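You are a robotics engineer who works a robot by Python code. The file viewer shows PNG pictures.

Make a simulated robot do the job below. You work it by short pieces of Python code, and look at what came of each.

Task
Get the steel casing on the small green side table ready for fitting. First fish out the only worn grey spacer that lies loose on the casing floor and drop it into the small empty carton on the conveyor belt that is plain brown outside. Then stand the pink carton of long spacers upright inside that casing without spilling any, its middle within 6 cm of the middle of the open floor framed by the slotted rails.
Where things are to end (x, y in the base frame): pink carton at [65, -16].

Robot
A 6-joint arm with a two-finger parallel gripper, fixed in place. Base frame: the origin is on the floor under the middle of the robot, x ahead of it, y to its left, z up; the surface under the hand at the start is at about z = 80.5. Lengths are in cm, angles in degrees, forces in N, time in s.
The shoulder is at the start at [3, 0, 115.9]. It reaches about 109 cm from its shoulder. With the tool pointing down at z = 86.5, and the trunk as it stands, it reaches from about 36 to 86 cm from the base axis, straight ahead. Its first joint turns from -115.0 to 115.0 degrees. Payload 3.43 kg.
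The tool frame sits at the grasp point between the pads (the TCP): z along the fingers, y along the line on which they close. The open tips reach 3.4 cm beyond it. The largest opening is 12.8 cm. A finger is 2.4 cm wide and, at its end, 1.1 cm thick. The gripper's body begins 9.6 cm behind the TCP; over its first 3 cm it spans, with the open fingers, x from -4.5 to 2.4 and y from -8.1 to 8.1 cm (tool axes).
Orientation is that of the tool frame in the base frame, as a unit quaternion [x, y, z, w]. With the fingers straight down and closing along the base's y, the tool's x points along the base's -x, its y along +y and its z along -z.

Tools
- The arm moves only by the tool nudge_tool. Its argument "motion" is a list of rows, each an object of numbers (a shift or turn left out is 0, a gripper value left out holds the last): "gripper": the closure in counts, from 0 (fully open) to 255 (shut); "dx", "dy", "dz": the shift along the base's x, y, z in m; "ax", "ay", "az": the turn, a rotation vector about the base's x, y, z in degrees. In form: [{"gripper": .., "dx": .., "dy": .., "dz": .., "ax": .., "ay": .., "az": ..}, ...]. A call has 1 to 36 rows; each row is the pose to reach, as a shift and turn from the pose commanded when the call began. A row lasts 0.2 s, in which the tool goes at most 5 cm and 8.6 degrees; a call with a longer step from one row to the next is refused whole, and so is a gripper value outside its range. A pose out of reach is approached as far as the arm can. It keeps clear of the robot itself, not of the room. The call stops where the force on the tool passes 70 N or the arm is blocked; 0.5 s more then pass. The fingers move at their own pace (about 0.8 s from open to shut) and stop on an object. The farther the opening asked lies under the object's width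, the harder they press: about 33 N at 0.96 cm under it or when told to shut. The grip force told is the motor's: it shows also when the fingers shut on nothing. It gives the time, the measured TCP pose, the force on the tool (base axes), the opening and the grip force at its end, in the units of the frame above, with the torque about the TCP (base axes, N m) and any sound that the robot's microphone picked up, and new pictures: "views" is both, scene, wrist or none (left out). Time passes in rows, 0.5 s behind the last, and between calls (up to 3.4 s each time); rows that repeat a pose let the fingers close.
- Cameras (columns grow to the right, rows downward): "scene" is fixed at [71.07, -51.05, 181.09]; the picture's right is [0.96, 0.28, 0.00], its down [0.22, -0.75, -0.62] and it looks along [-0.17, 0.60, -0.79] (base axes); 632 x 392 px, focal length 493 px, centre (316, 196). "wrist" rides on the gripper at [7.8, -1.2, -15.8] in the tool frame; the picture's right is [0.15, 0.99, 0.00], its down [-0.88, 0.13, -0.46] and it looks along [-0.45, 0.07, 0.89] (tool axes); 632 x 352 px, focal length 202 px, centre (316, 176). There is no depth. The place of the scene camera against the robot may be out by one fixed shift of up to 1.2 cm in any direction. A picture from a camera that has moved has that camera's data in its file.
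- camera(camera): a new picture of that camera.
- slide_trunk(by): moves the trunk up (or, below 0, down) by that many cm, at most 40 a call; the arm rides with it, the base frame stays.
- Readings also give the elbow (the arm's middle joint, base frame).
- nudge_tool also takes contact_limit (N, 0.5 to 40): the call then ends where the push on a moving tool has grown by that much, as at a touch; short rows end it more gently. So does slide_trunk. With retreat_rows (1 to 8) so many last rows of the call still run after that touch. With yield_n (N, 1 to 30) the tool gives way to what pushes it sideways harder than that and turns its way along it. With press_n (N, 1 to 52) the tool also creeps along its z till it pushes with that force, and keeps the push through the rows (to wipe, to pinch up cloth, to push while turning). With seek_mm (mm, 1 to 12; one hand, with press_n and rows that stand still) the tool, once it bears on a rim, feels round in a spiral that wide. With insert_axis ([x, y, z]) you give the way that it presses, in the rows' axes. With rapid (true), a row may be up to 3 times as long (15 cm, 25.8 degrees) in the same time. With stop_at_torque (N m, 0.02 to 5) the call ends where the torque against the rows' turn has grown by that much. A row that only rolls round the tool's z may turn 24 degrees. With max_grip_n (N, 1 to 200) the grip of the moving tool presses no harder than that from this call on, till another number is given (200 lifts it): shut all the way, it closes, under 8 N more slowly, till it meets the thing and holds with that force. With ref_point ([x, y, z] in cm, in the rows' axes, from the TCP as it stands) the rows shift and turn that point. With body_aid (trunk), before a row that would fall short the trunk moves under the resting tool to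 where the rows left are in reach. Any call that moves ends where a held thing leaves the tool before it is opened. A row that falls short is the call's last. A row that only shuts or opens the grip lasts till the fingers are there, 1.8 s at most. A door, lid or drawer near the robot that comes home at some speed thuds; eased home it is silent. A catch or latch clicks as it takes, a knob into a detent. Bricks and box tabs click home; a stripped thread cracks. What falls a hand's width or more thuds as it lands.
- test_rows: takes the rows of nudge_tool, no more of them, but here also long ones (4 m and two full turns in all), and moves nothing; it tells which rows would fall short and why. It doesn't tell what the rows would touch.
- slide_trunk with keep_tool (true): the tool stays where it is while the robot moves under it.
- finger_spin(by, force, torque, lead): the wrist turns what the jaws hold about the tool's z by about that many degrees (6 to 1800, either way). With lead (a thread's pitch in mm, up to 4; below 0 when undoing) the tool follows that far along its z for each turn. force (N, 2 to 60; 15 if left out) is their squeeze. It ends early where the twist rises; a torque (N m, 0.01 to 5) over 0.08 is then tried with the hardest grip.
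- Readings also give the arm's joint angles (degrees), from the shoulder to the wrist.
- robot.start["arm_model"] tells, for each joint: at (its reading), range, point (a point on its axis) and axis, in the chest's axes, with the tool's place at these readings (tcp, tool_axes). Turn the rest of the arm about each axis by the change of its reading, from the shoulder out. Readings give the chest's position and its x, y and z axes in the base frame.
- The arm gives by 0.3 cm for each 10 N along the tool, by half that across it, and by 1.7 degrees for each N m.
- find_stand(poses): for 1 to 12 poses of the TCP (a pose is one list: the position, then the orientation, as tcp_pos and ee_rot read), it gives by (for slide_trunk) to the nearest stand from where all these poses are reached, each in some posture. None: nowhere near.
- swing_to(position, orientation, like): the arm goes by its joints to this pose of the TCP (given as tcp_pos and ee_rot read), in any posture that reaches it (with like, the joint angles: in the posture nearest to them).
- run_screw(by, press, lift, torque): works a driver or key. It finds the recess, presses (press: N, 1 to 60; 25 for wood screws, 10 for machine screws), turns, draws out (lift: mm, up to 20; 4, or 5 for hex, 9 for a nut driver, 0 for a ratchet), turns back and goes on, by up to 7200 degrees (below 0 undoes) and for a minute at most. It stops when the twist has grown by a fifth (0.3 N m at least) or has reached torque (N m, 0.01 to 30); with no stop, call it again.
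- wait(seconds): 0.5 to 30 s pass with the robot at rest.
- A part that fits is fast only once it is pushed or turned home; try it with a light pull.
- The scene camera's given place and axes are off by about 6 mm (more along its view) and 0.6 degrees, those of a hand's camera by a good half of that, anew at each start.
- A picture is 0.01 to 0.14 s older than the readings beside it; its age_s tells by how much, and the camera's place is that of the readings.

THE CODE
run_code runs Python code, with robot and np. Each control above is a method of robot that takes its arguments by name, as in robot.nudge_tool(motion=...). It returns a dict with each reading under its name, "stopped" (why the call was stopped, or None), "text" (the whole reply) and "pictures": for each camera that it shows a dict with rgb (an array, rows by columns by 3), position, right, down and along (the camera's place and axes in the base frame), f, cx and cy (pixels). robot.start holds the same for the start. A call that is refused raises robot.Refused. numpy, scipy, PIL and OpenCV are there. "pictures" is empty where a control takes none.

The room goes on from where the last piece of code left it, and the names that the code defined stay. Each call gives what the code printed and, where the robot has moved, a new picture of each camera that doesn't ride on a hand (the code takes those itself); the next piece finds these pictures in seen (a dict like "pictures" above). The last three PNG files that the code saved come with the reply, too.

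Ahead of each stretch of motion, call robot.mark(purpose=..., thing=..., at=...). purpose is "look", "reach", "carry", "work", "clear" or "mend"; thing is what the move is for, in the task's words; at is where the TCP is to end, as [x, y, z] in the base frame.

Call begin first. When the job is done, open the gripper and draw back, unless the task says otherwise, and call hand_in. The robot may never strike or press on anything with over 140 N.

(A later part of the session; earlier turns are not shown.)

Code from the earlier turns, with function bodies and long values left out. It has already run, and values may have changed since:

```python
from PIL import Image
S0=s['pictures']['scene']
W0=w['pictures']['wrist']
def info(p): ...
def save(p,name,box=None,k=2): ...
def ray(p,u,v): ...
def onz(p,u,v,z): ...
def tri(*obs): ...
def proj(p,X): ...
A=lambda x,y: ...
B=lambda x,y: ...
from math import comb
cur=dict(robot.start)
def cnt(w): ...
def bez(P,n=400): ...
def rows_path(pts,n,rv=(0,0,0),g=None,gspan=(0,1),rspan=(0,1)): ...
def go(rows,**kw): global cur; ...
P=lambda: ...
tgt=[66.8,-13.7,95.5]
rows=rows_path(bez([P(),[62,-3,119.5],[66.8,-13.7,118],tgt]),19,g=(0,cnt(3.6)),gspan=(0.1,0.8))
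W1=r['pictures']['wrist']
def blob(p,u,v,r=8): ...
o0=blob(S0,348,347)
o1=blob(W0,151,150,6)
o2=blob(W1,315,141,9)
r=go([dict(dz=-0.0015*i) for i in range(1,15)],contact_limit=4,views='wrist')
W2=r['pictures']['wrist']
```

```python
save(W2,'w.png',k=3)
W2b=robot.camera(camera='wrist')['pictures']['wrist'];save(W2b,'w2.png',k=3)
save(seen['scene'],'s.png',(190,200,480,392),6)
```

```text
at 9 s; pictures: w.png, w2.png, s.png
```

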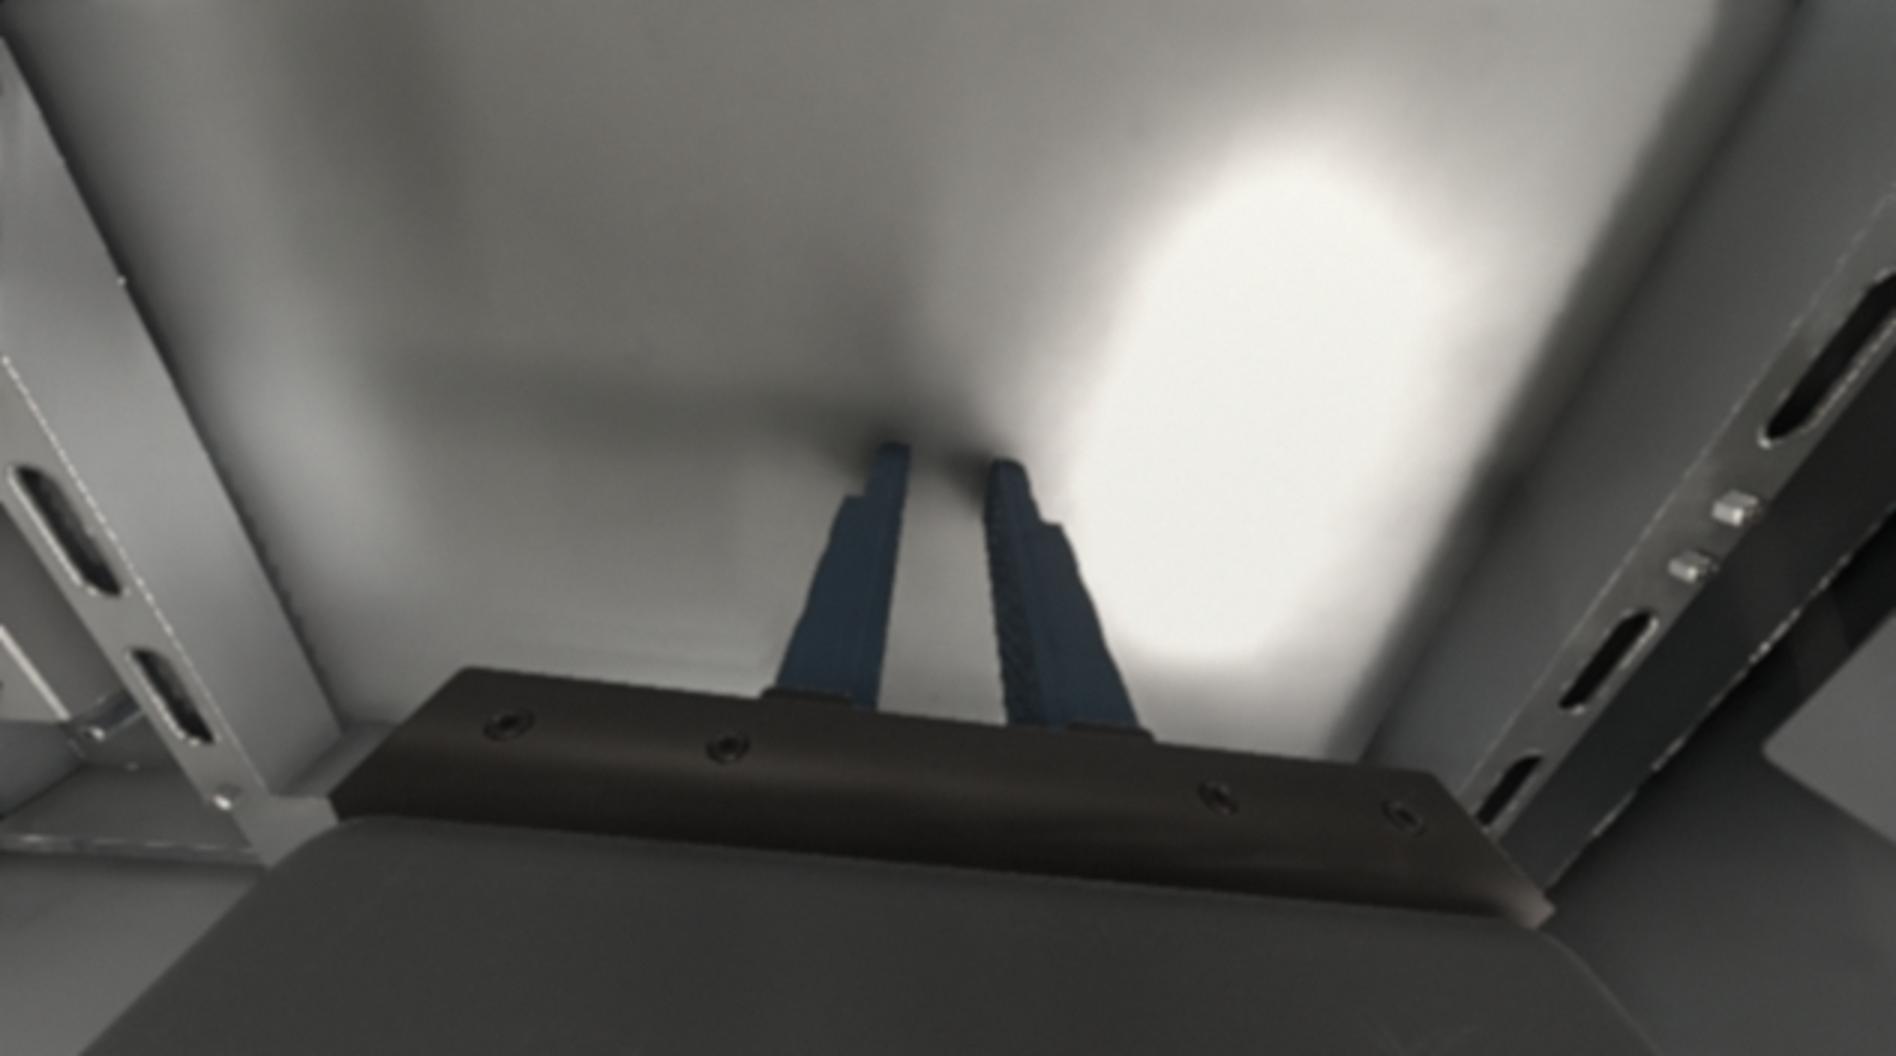

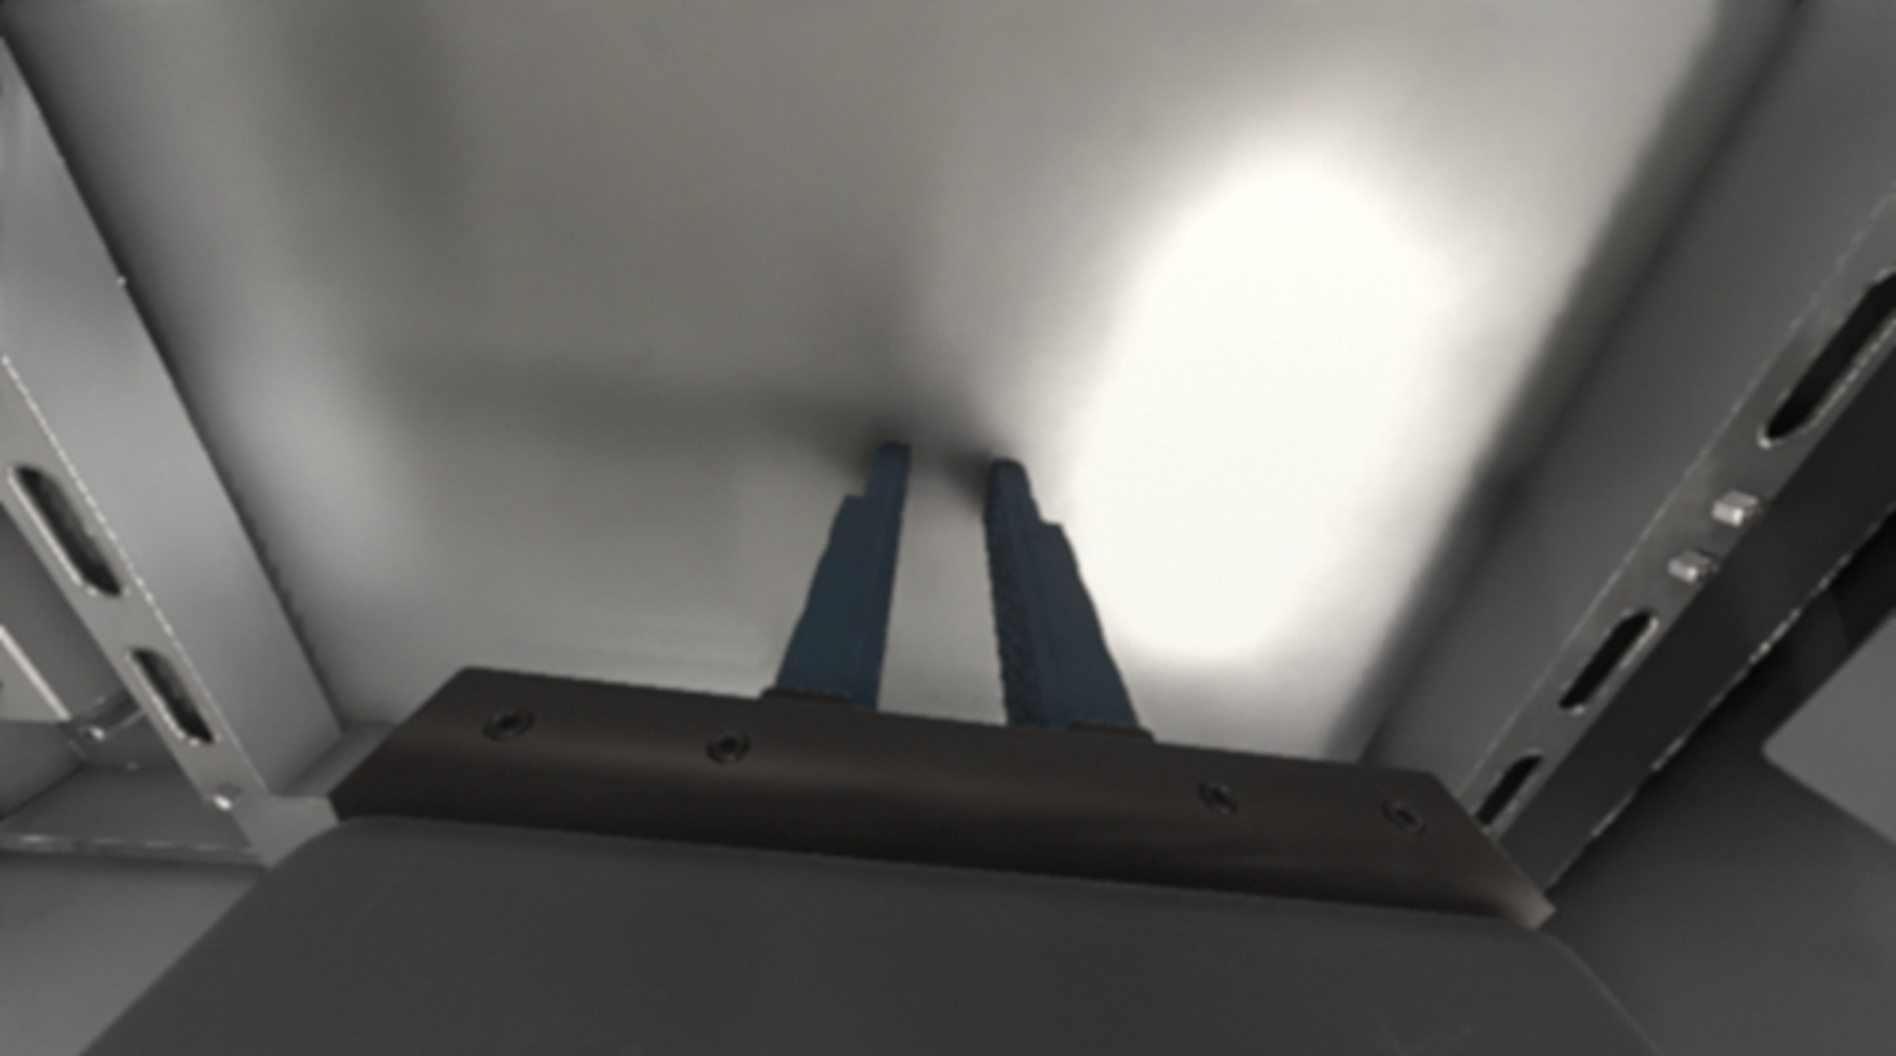

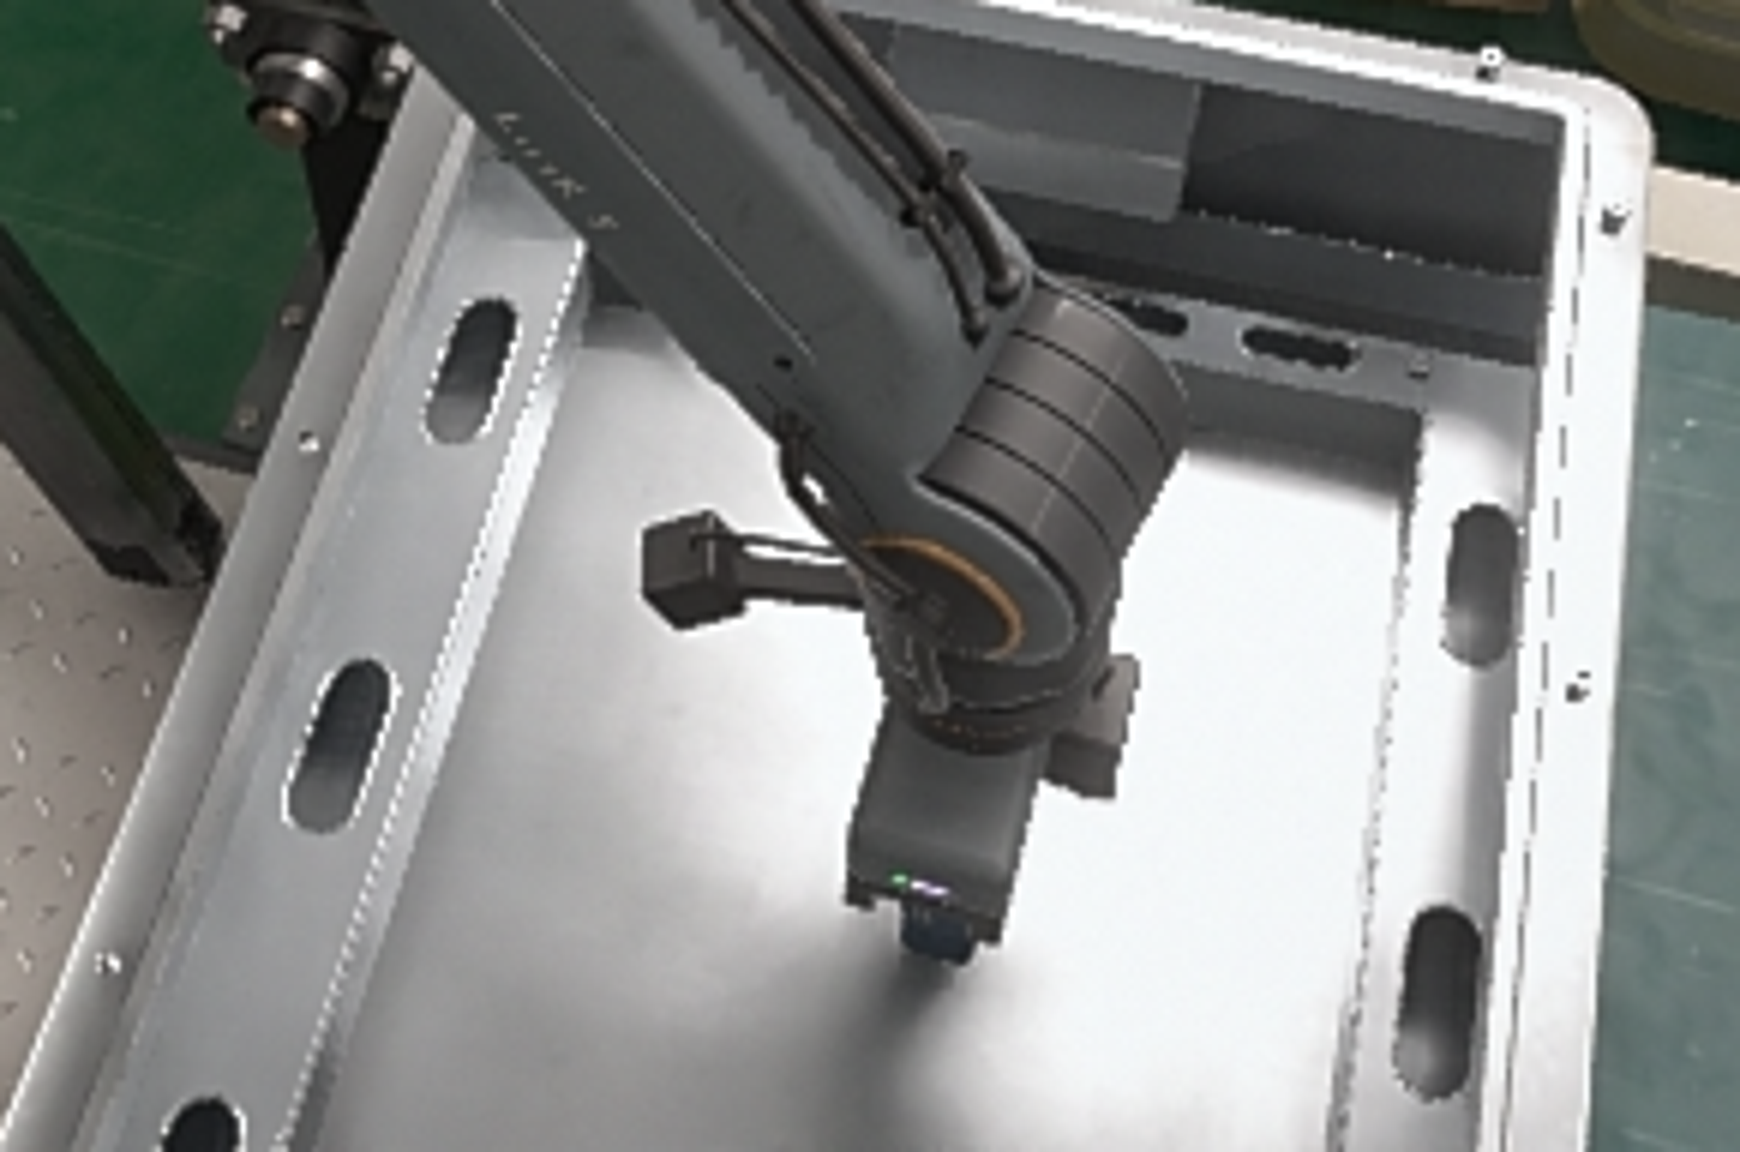

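```python
import cv2
def ortho(p,z=85.1,x0=45,x1=85,y0=-40,y1=10,k=16):
    xs=np.arange(x0,x1,1/k);ys=np.arange(y1,y0,-1/k)
    X,Y=np.meshgrid(xs,ys);D=np.stack([X,Y,np.full_like(X,z)],-1)-p['position']
    Z=D@p['along'];u=p['cx']+p['f']*(D@p['right'])/Z-.5;v=p['cy']+p['f']*(D@p['down'])/Z-.5
    im=cv2.remap(p['rgb'].astype(np.uint8),u.astype('f4'),v.astype('f4'),cv2.INTER_CUBIC)
    for x in range(x0,x1,5):
        cv2.line(im,((x-x0)*k,0),((x-x0)*k,10),(255,0,0));cv2.putText(im,str(x),((x-x0)*k,22),0,.45,(255,0,0))
    for y in range(y1,y0,-5):
        cv2.line(im,(0,(y1-y)*k),(10,(y1-y)*k),(255,0,0));cv2.putText(im,str(y),(10,(y1-y)*k),0,.45,(255,0,0))
    return im
Image.fromarray(np.hstack([ortho(W2b),ortho(seen['scene']),ortho(W1)])).save('o.png')
```

```text
at 9 s; pictures: o.png
```

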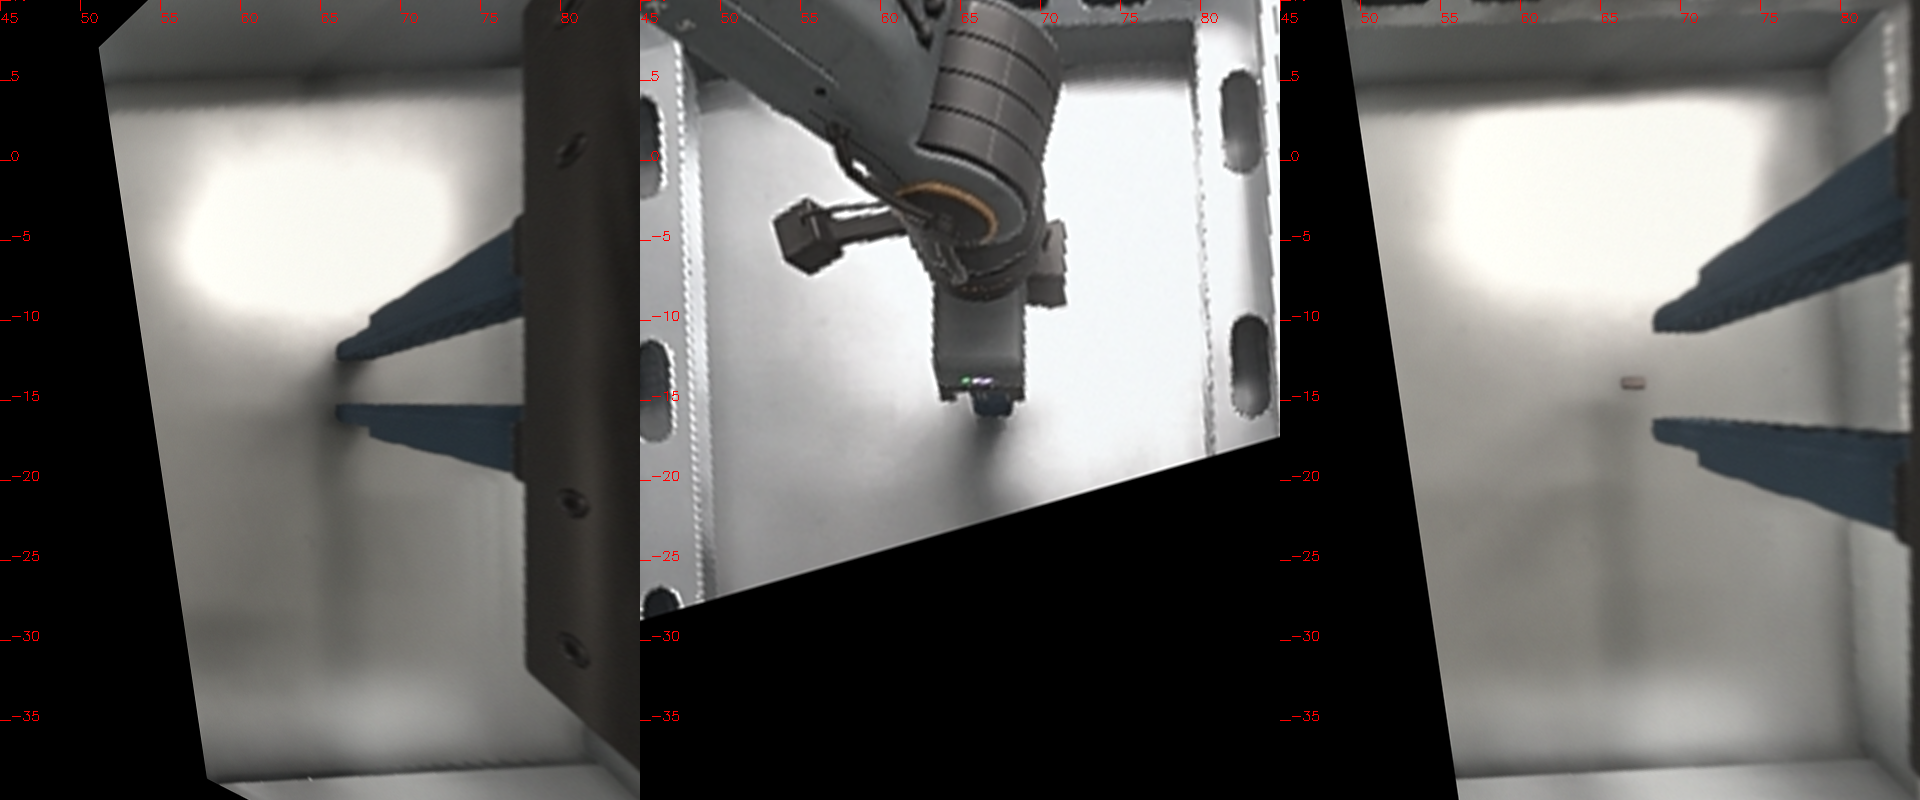

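```python
tgt=P()+[1.0,0,8]
robot.mark(purpose='mend',thing='worn grey spacer',at=tgt.tolist())
r=go(rows_path(bez([P(),P()+[0,0,5],tgt]),7),views='both')
W3=r['pictures']['wrist'];save(W3,'w.png',k=3)
Image.fromarray(np.hstack([ortho(W3),ortho(r['pictures']['scene'])])).save('o.png')
```

```text
time: 11.1
tcp_pos: [67.96, -13.85, 96.32]
ee_rot: [0.0, 1.0, -0.001, 0.0]
force: [0.2, -0.1, -1.0]
torque: [0.0, -0.01, -0.02]
gripper_width: 2.6
finger_force: 0.1
joint angles: [12.1, 41.6, 0.0, 87.1, -0.1, 51.2, -12.0]
elbow: [33.29, -6.32, 144.41]
joints allow a turn about the tool's z of: [180.0, -160.0]
trunk travel left (down, up): [-67.4, 11.6]
chest position: [3.04, -0.1, 115.94]
chest axes: [[1.0, 0.0, 0.0], [0.0, 1.0, 0.0], [0.0, 0.0, 1.0]]
at 11 s; pictures: scene, w.png, o.png
```

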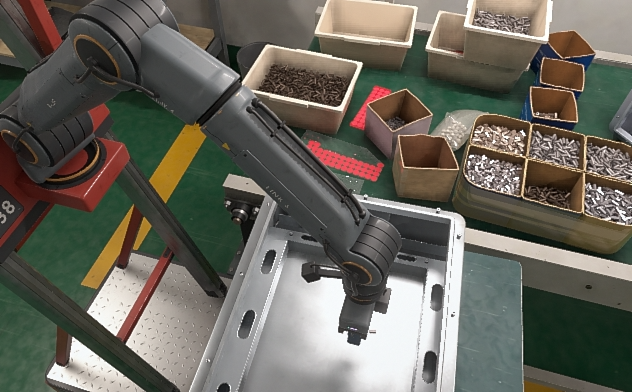

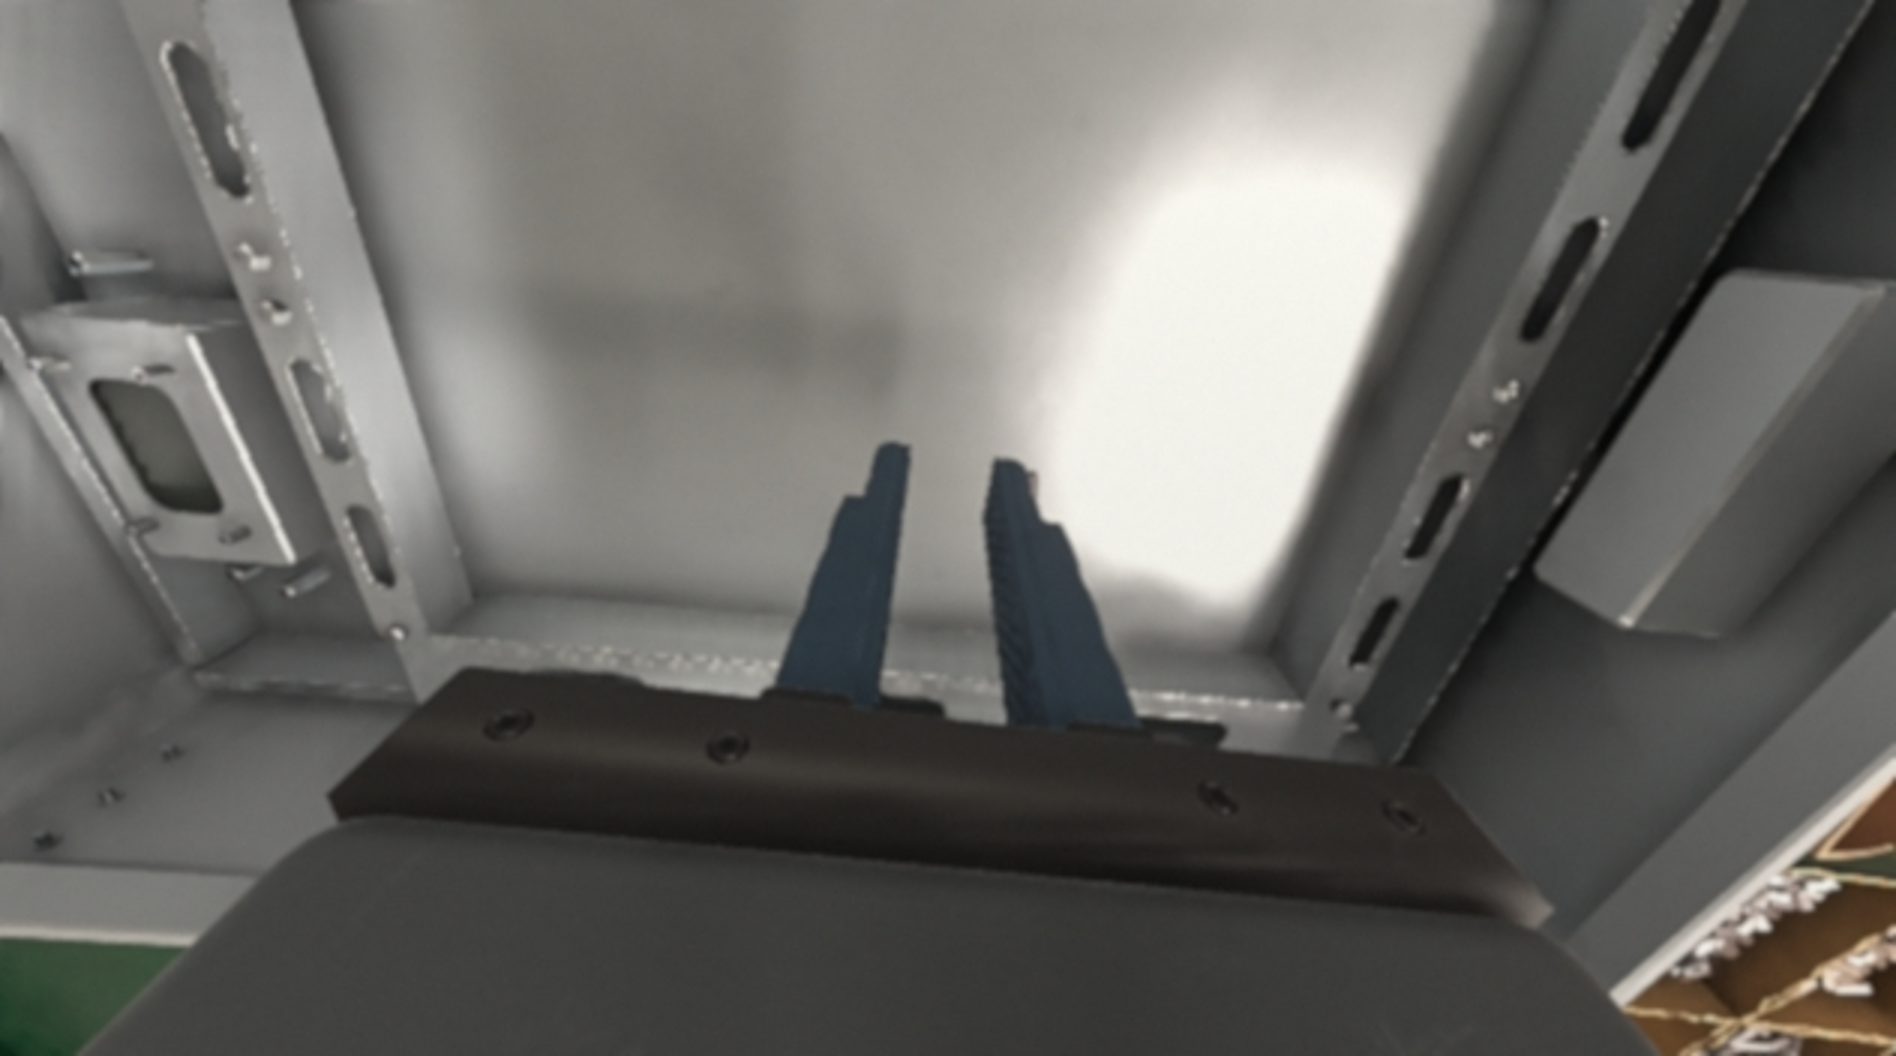

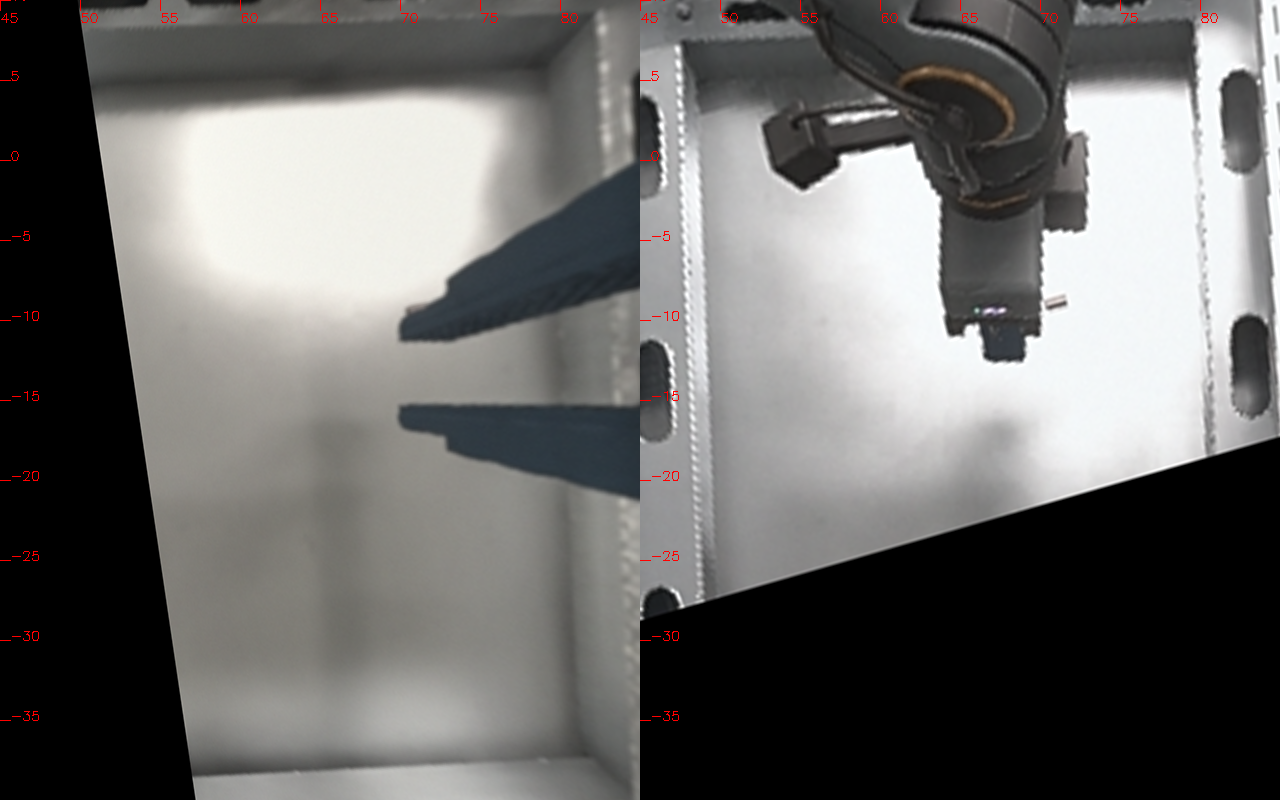

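```python
S3=r['pictures']['scene']
tgt=[70.9,-9.45,90.0]
robot.mark(purpose='reach',thing='worn grey spacer',at=tgt)
r=go(rows_path(bez([P(),[70.9,-9.45,95],tgt]),8,rv=(0,0,10)),views='both')
W4=r['pictures']['wrist'];save(W4,'w.png',k=2);save(W4,'b.png',(275,120,365,190),12)
Image.fromarray(np.hstack([ortho(W4,85.2,65,80,-15,0,40),ortho(S3,85.2,65,80,-15,0,40)])).save('o.png')
```

```text
time: 13.0
tcp_pos: [70.81, -9.34, 90.12]
ee_rot: [-0.086, 0.996, -0.001, -0.002]
force: [-0.6, 0.6, -0.5]
torque: [0.01, 0.0, 0.04]
gripper_width: 2.6
finger_force: 0.1
joint angles: [7.9, 49.3, 0.0, 82.8, -0.2, 48.0, -17.7]
elbow: [36.99, -4.81, 140.05]
joints allow a turn about the tool's z of: [190.0, -150.0]
trunk travel left (down, up): [-67.4, 11.6]
chest position: [3.05, -0.09, 115.94]
chest axes: [[1.0, 0.0, -0.0001], [0.0, 1.0, 0.0], [0.0001, 0.0, 1.0]]
at 13 s; pictures: scene, w.png, b.png, o.png
```

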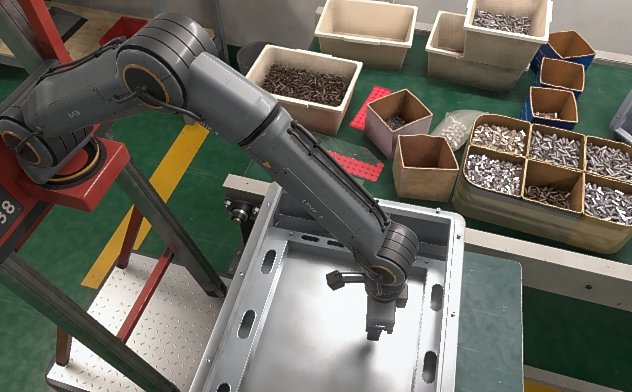

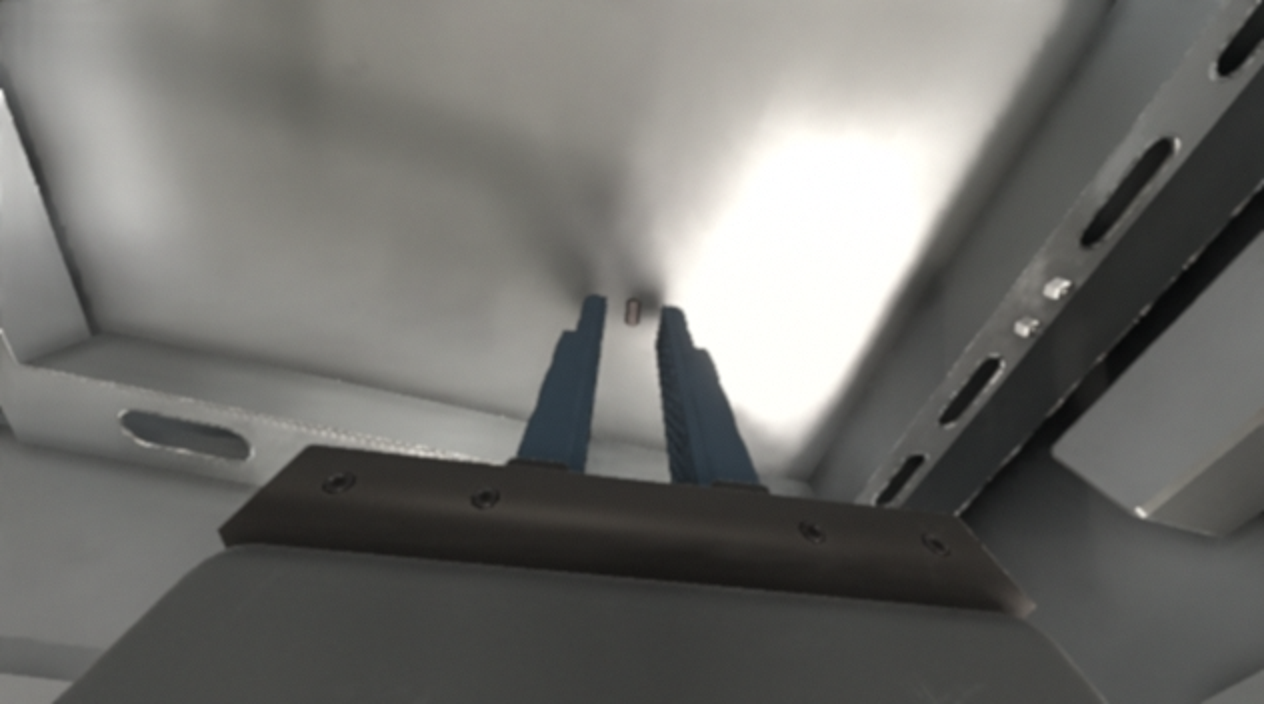

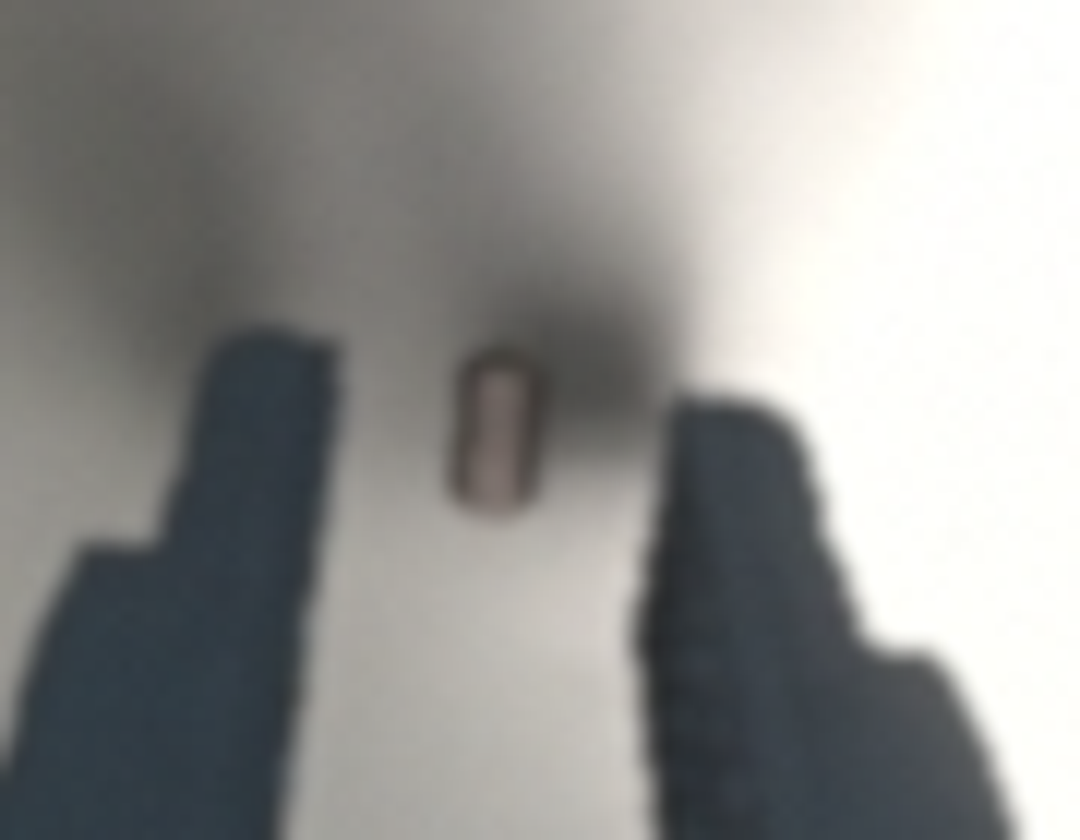

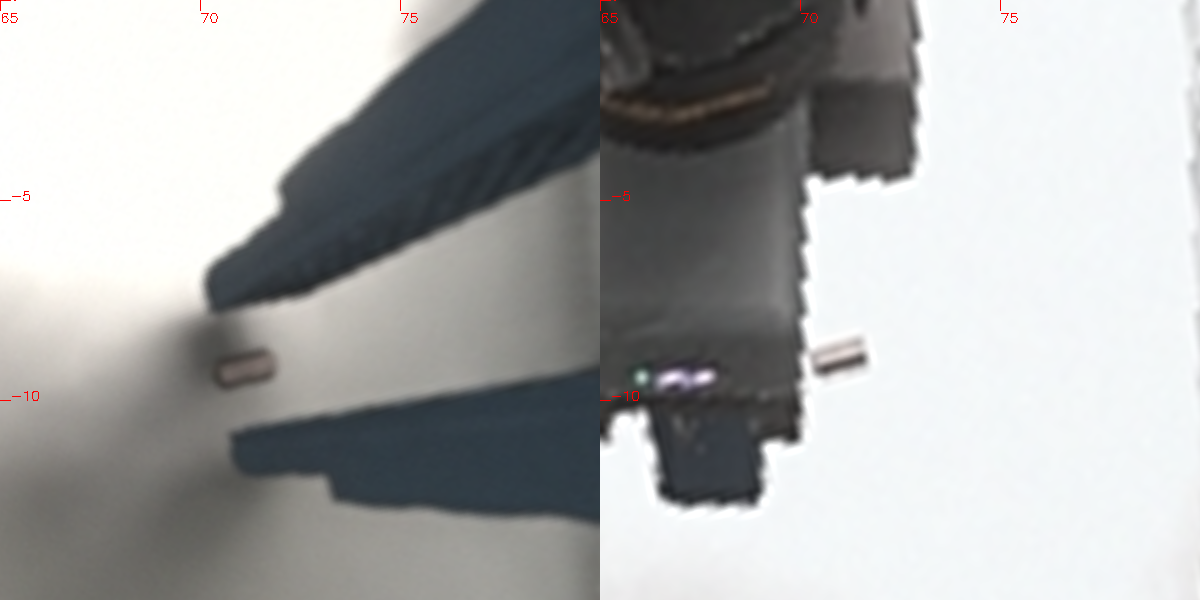

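```python
tgt=[70.85,-9.33,88.3]
robot.mark(purpose='reach',thing='worn grey spacer',at=tgt)
r=go(rows_path(bez([P(),tgt]),5),contact_limit=5,views='wrist')
save(r['pictures']['wrist'],'a.png',(275,120,365,190),10)
o=blob(r['pictures']['wrist'],317,162,8);print(o[1:])
r=go([dict(gripper=255)],max_grip_n=15,views='wrist')
save(r['pictures']['wrist'],'b.png',(275,120,365,190),10)
```

```text
time: 14.3
tcp_pos: [70.86, -9.38, 88.33]
ee_rot: [-0.086, 0.996, -0.001, -0.002]
force: [-2.2, 0.6, 2.0]
torque: [0.05, 0.07, 0.0]
gripper_width: 2.62
finger_force: 0.1
joint angles: [7.9, 50.9, 0.0, 82.4, -0.2, 46.9, -17.6]
elbow: [37.85, -4.91, 139.45]
joints allow a turn about the tool's z of: [190.0, -150.0]
trunk travel left (down, up): [-67.4, 11.6]
chest position: [3.03, -0.09, 115.94]
chest axes: [[1.0, 0.0, 0.0001], [0.0, 1.0, 0.0], [-0.0001, 0.0, 1.0]]
(np.float64(320.5823659480376), np.float64(159.38833609729133))
time: 15.9
tcp_pos: [70.84, -9.29, 88.35]
ee_rot: [-0.086, 0.996, 0.0, 0.0]
force: [-0.2, 0.1, 2.6]
mean force: [-0.36, -0.14, 2.88]
torque: [0.03, 0.01, -0.04]
gripper_width: 0.73
finger_force: 16.4
joint angles: [7.9, 50.8, 0.0, 82.5, 0.0, 46.7, -17.8]
elbow: [37.78, -5.05, 139.23]
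joints allow a turn about the tool's z of: [190.0, -150.0]
trunk travel left (down, up): [-67.4, 11.6]
chest position: [3.03, -0.09, 115.94]
chest axes: [[1.0, 0.0, 0.0001], [0.0, 1.0, 0.0], [-0.0001, 0.0, 1.0]]
at 16 s; pictures: scene, a.png, b.png
```

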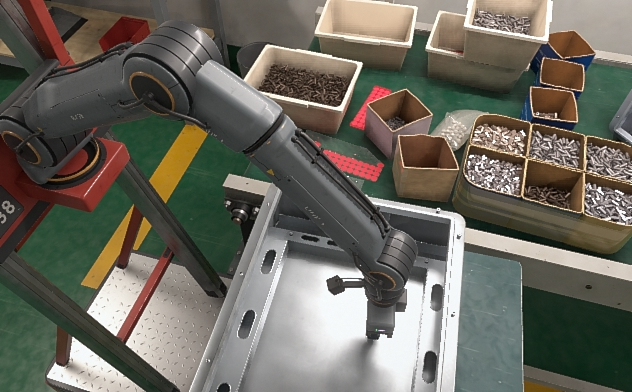

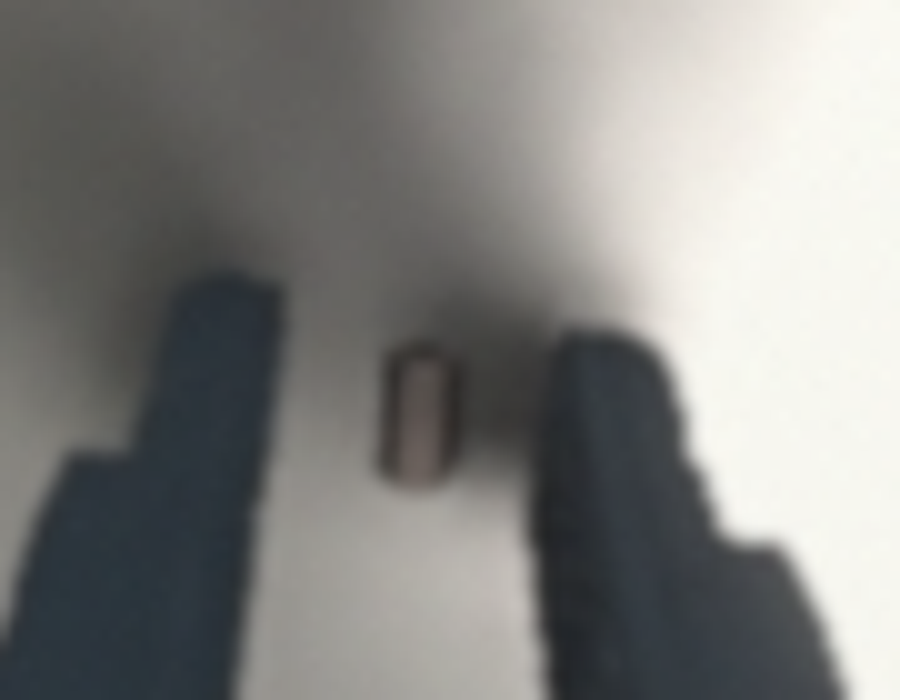

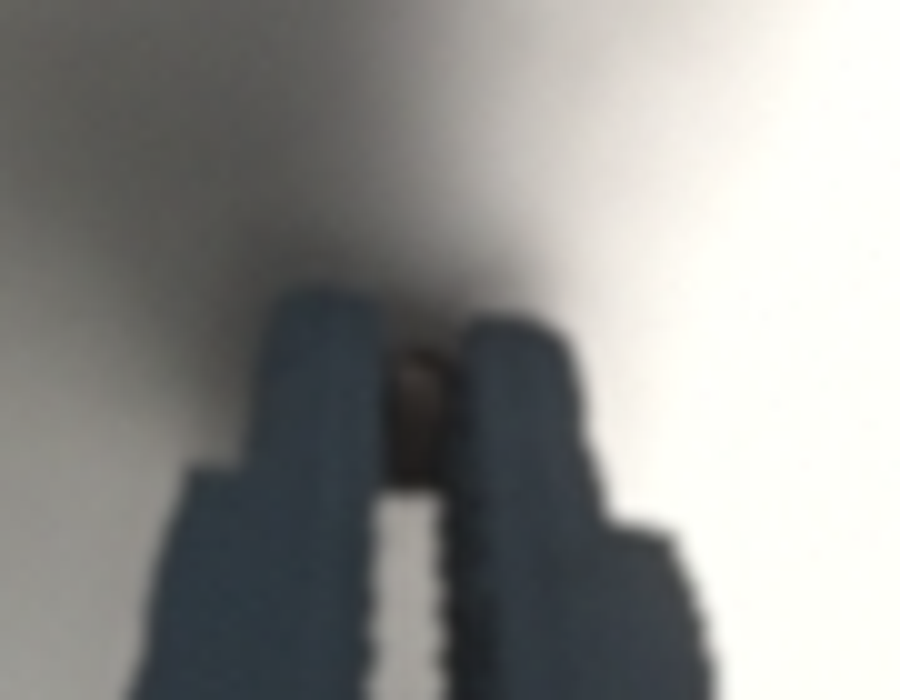

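```python
tgt=[73.5,36.4,98.5]
pts=bez([P(),P()+[0,0,20],[70.8,-8,116],[73.5,33,114],[73.5,36.4,109],tgt])
print([(y,round(float(np.interp(y,pts[:,1],pts[:,2])),1)) for y in(-8,-5,0,5,10,15,25,30)])
rows=rows_path(pts,23,rv=(0,0,-35))
t=robot.test_rows(motion=rows)['text'];print(t)
if t.startswith('every'):
    robot.mark(purpose='carry',thing='worn grey spacer',at=[73.5,36.4,89.0])
    r=go(rows,views='both')
    W5=r['pictures']['wrist'];save(W5,'w.png',k=3)
    Image.fromarray(np.hstack([ortho(W5,92.5,50,90,25,65,18),ortho(r['pictures']['scene'],92.5,50,90,25,65,18)])).save('o.png')
```

```text
[(-8, 100.6), (-5, 105.6), (0, 109.1), (5, 110.7), (10, 111.5), (15, 111.7), (25, 110.5), (30, 108.9)]
every row is in reach
time: 21.0
tcp_pos: [73.47, 36.13, 98.27]
ee_rot: [0.217, 0.976, 0.002, -0.001]
force: [0.1, -0.3, -0.6]
torque: [0.02, -0.01, 0.0]
gripper_width: 0.73
finger_force: 16.1
joint angles: [-27.2, 59.3, 0.0, 50.4, 0.2, 70.2, 52.1]
elbow: [37.23, 17.29, 133.76]
joints allow a turn about the tool's z of: [120.0, -220.0]
trunk travel left (down, up): [-67.4, 11.6]
chest position: [3.04, -0.08, 115.94]
chest axes: [[1.0, 0.0, 0.0], [0.0, 1.0, -0.0001], [0.0, 0.0001, 1.0]]
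at 21 s; pictures: scene, w.png, o.png
```

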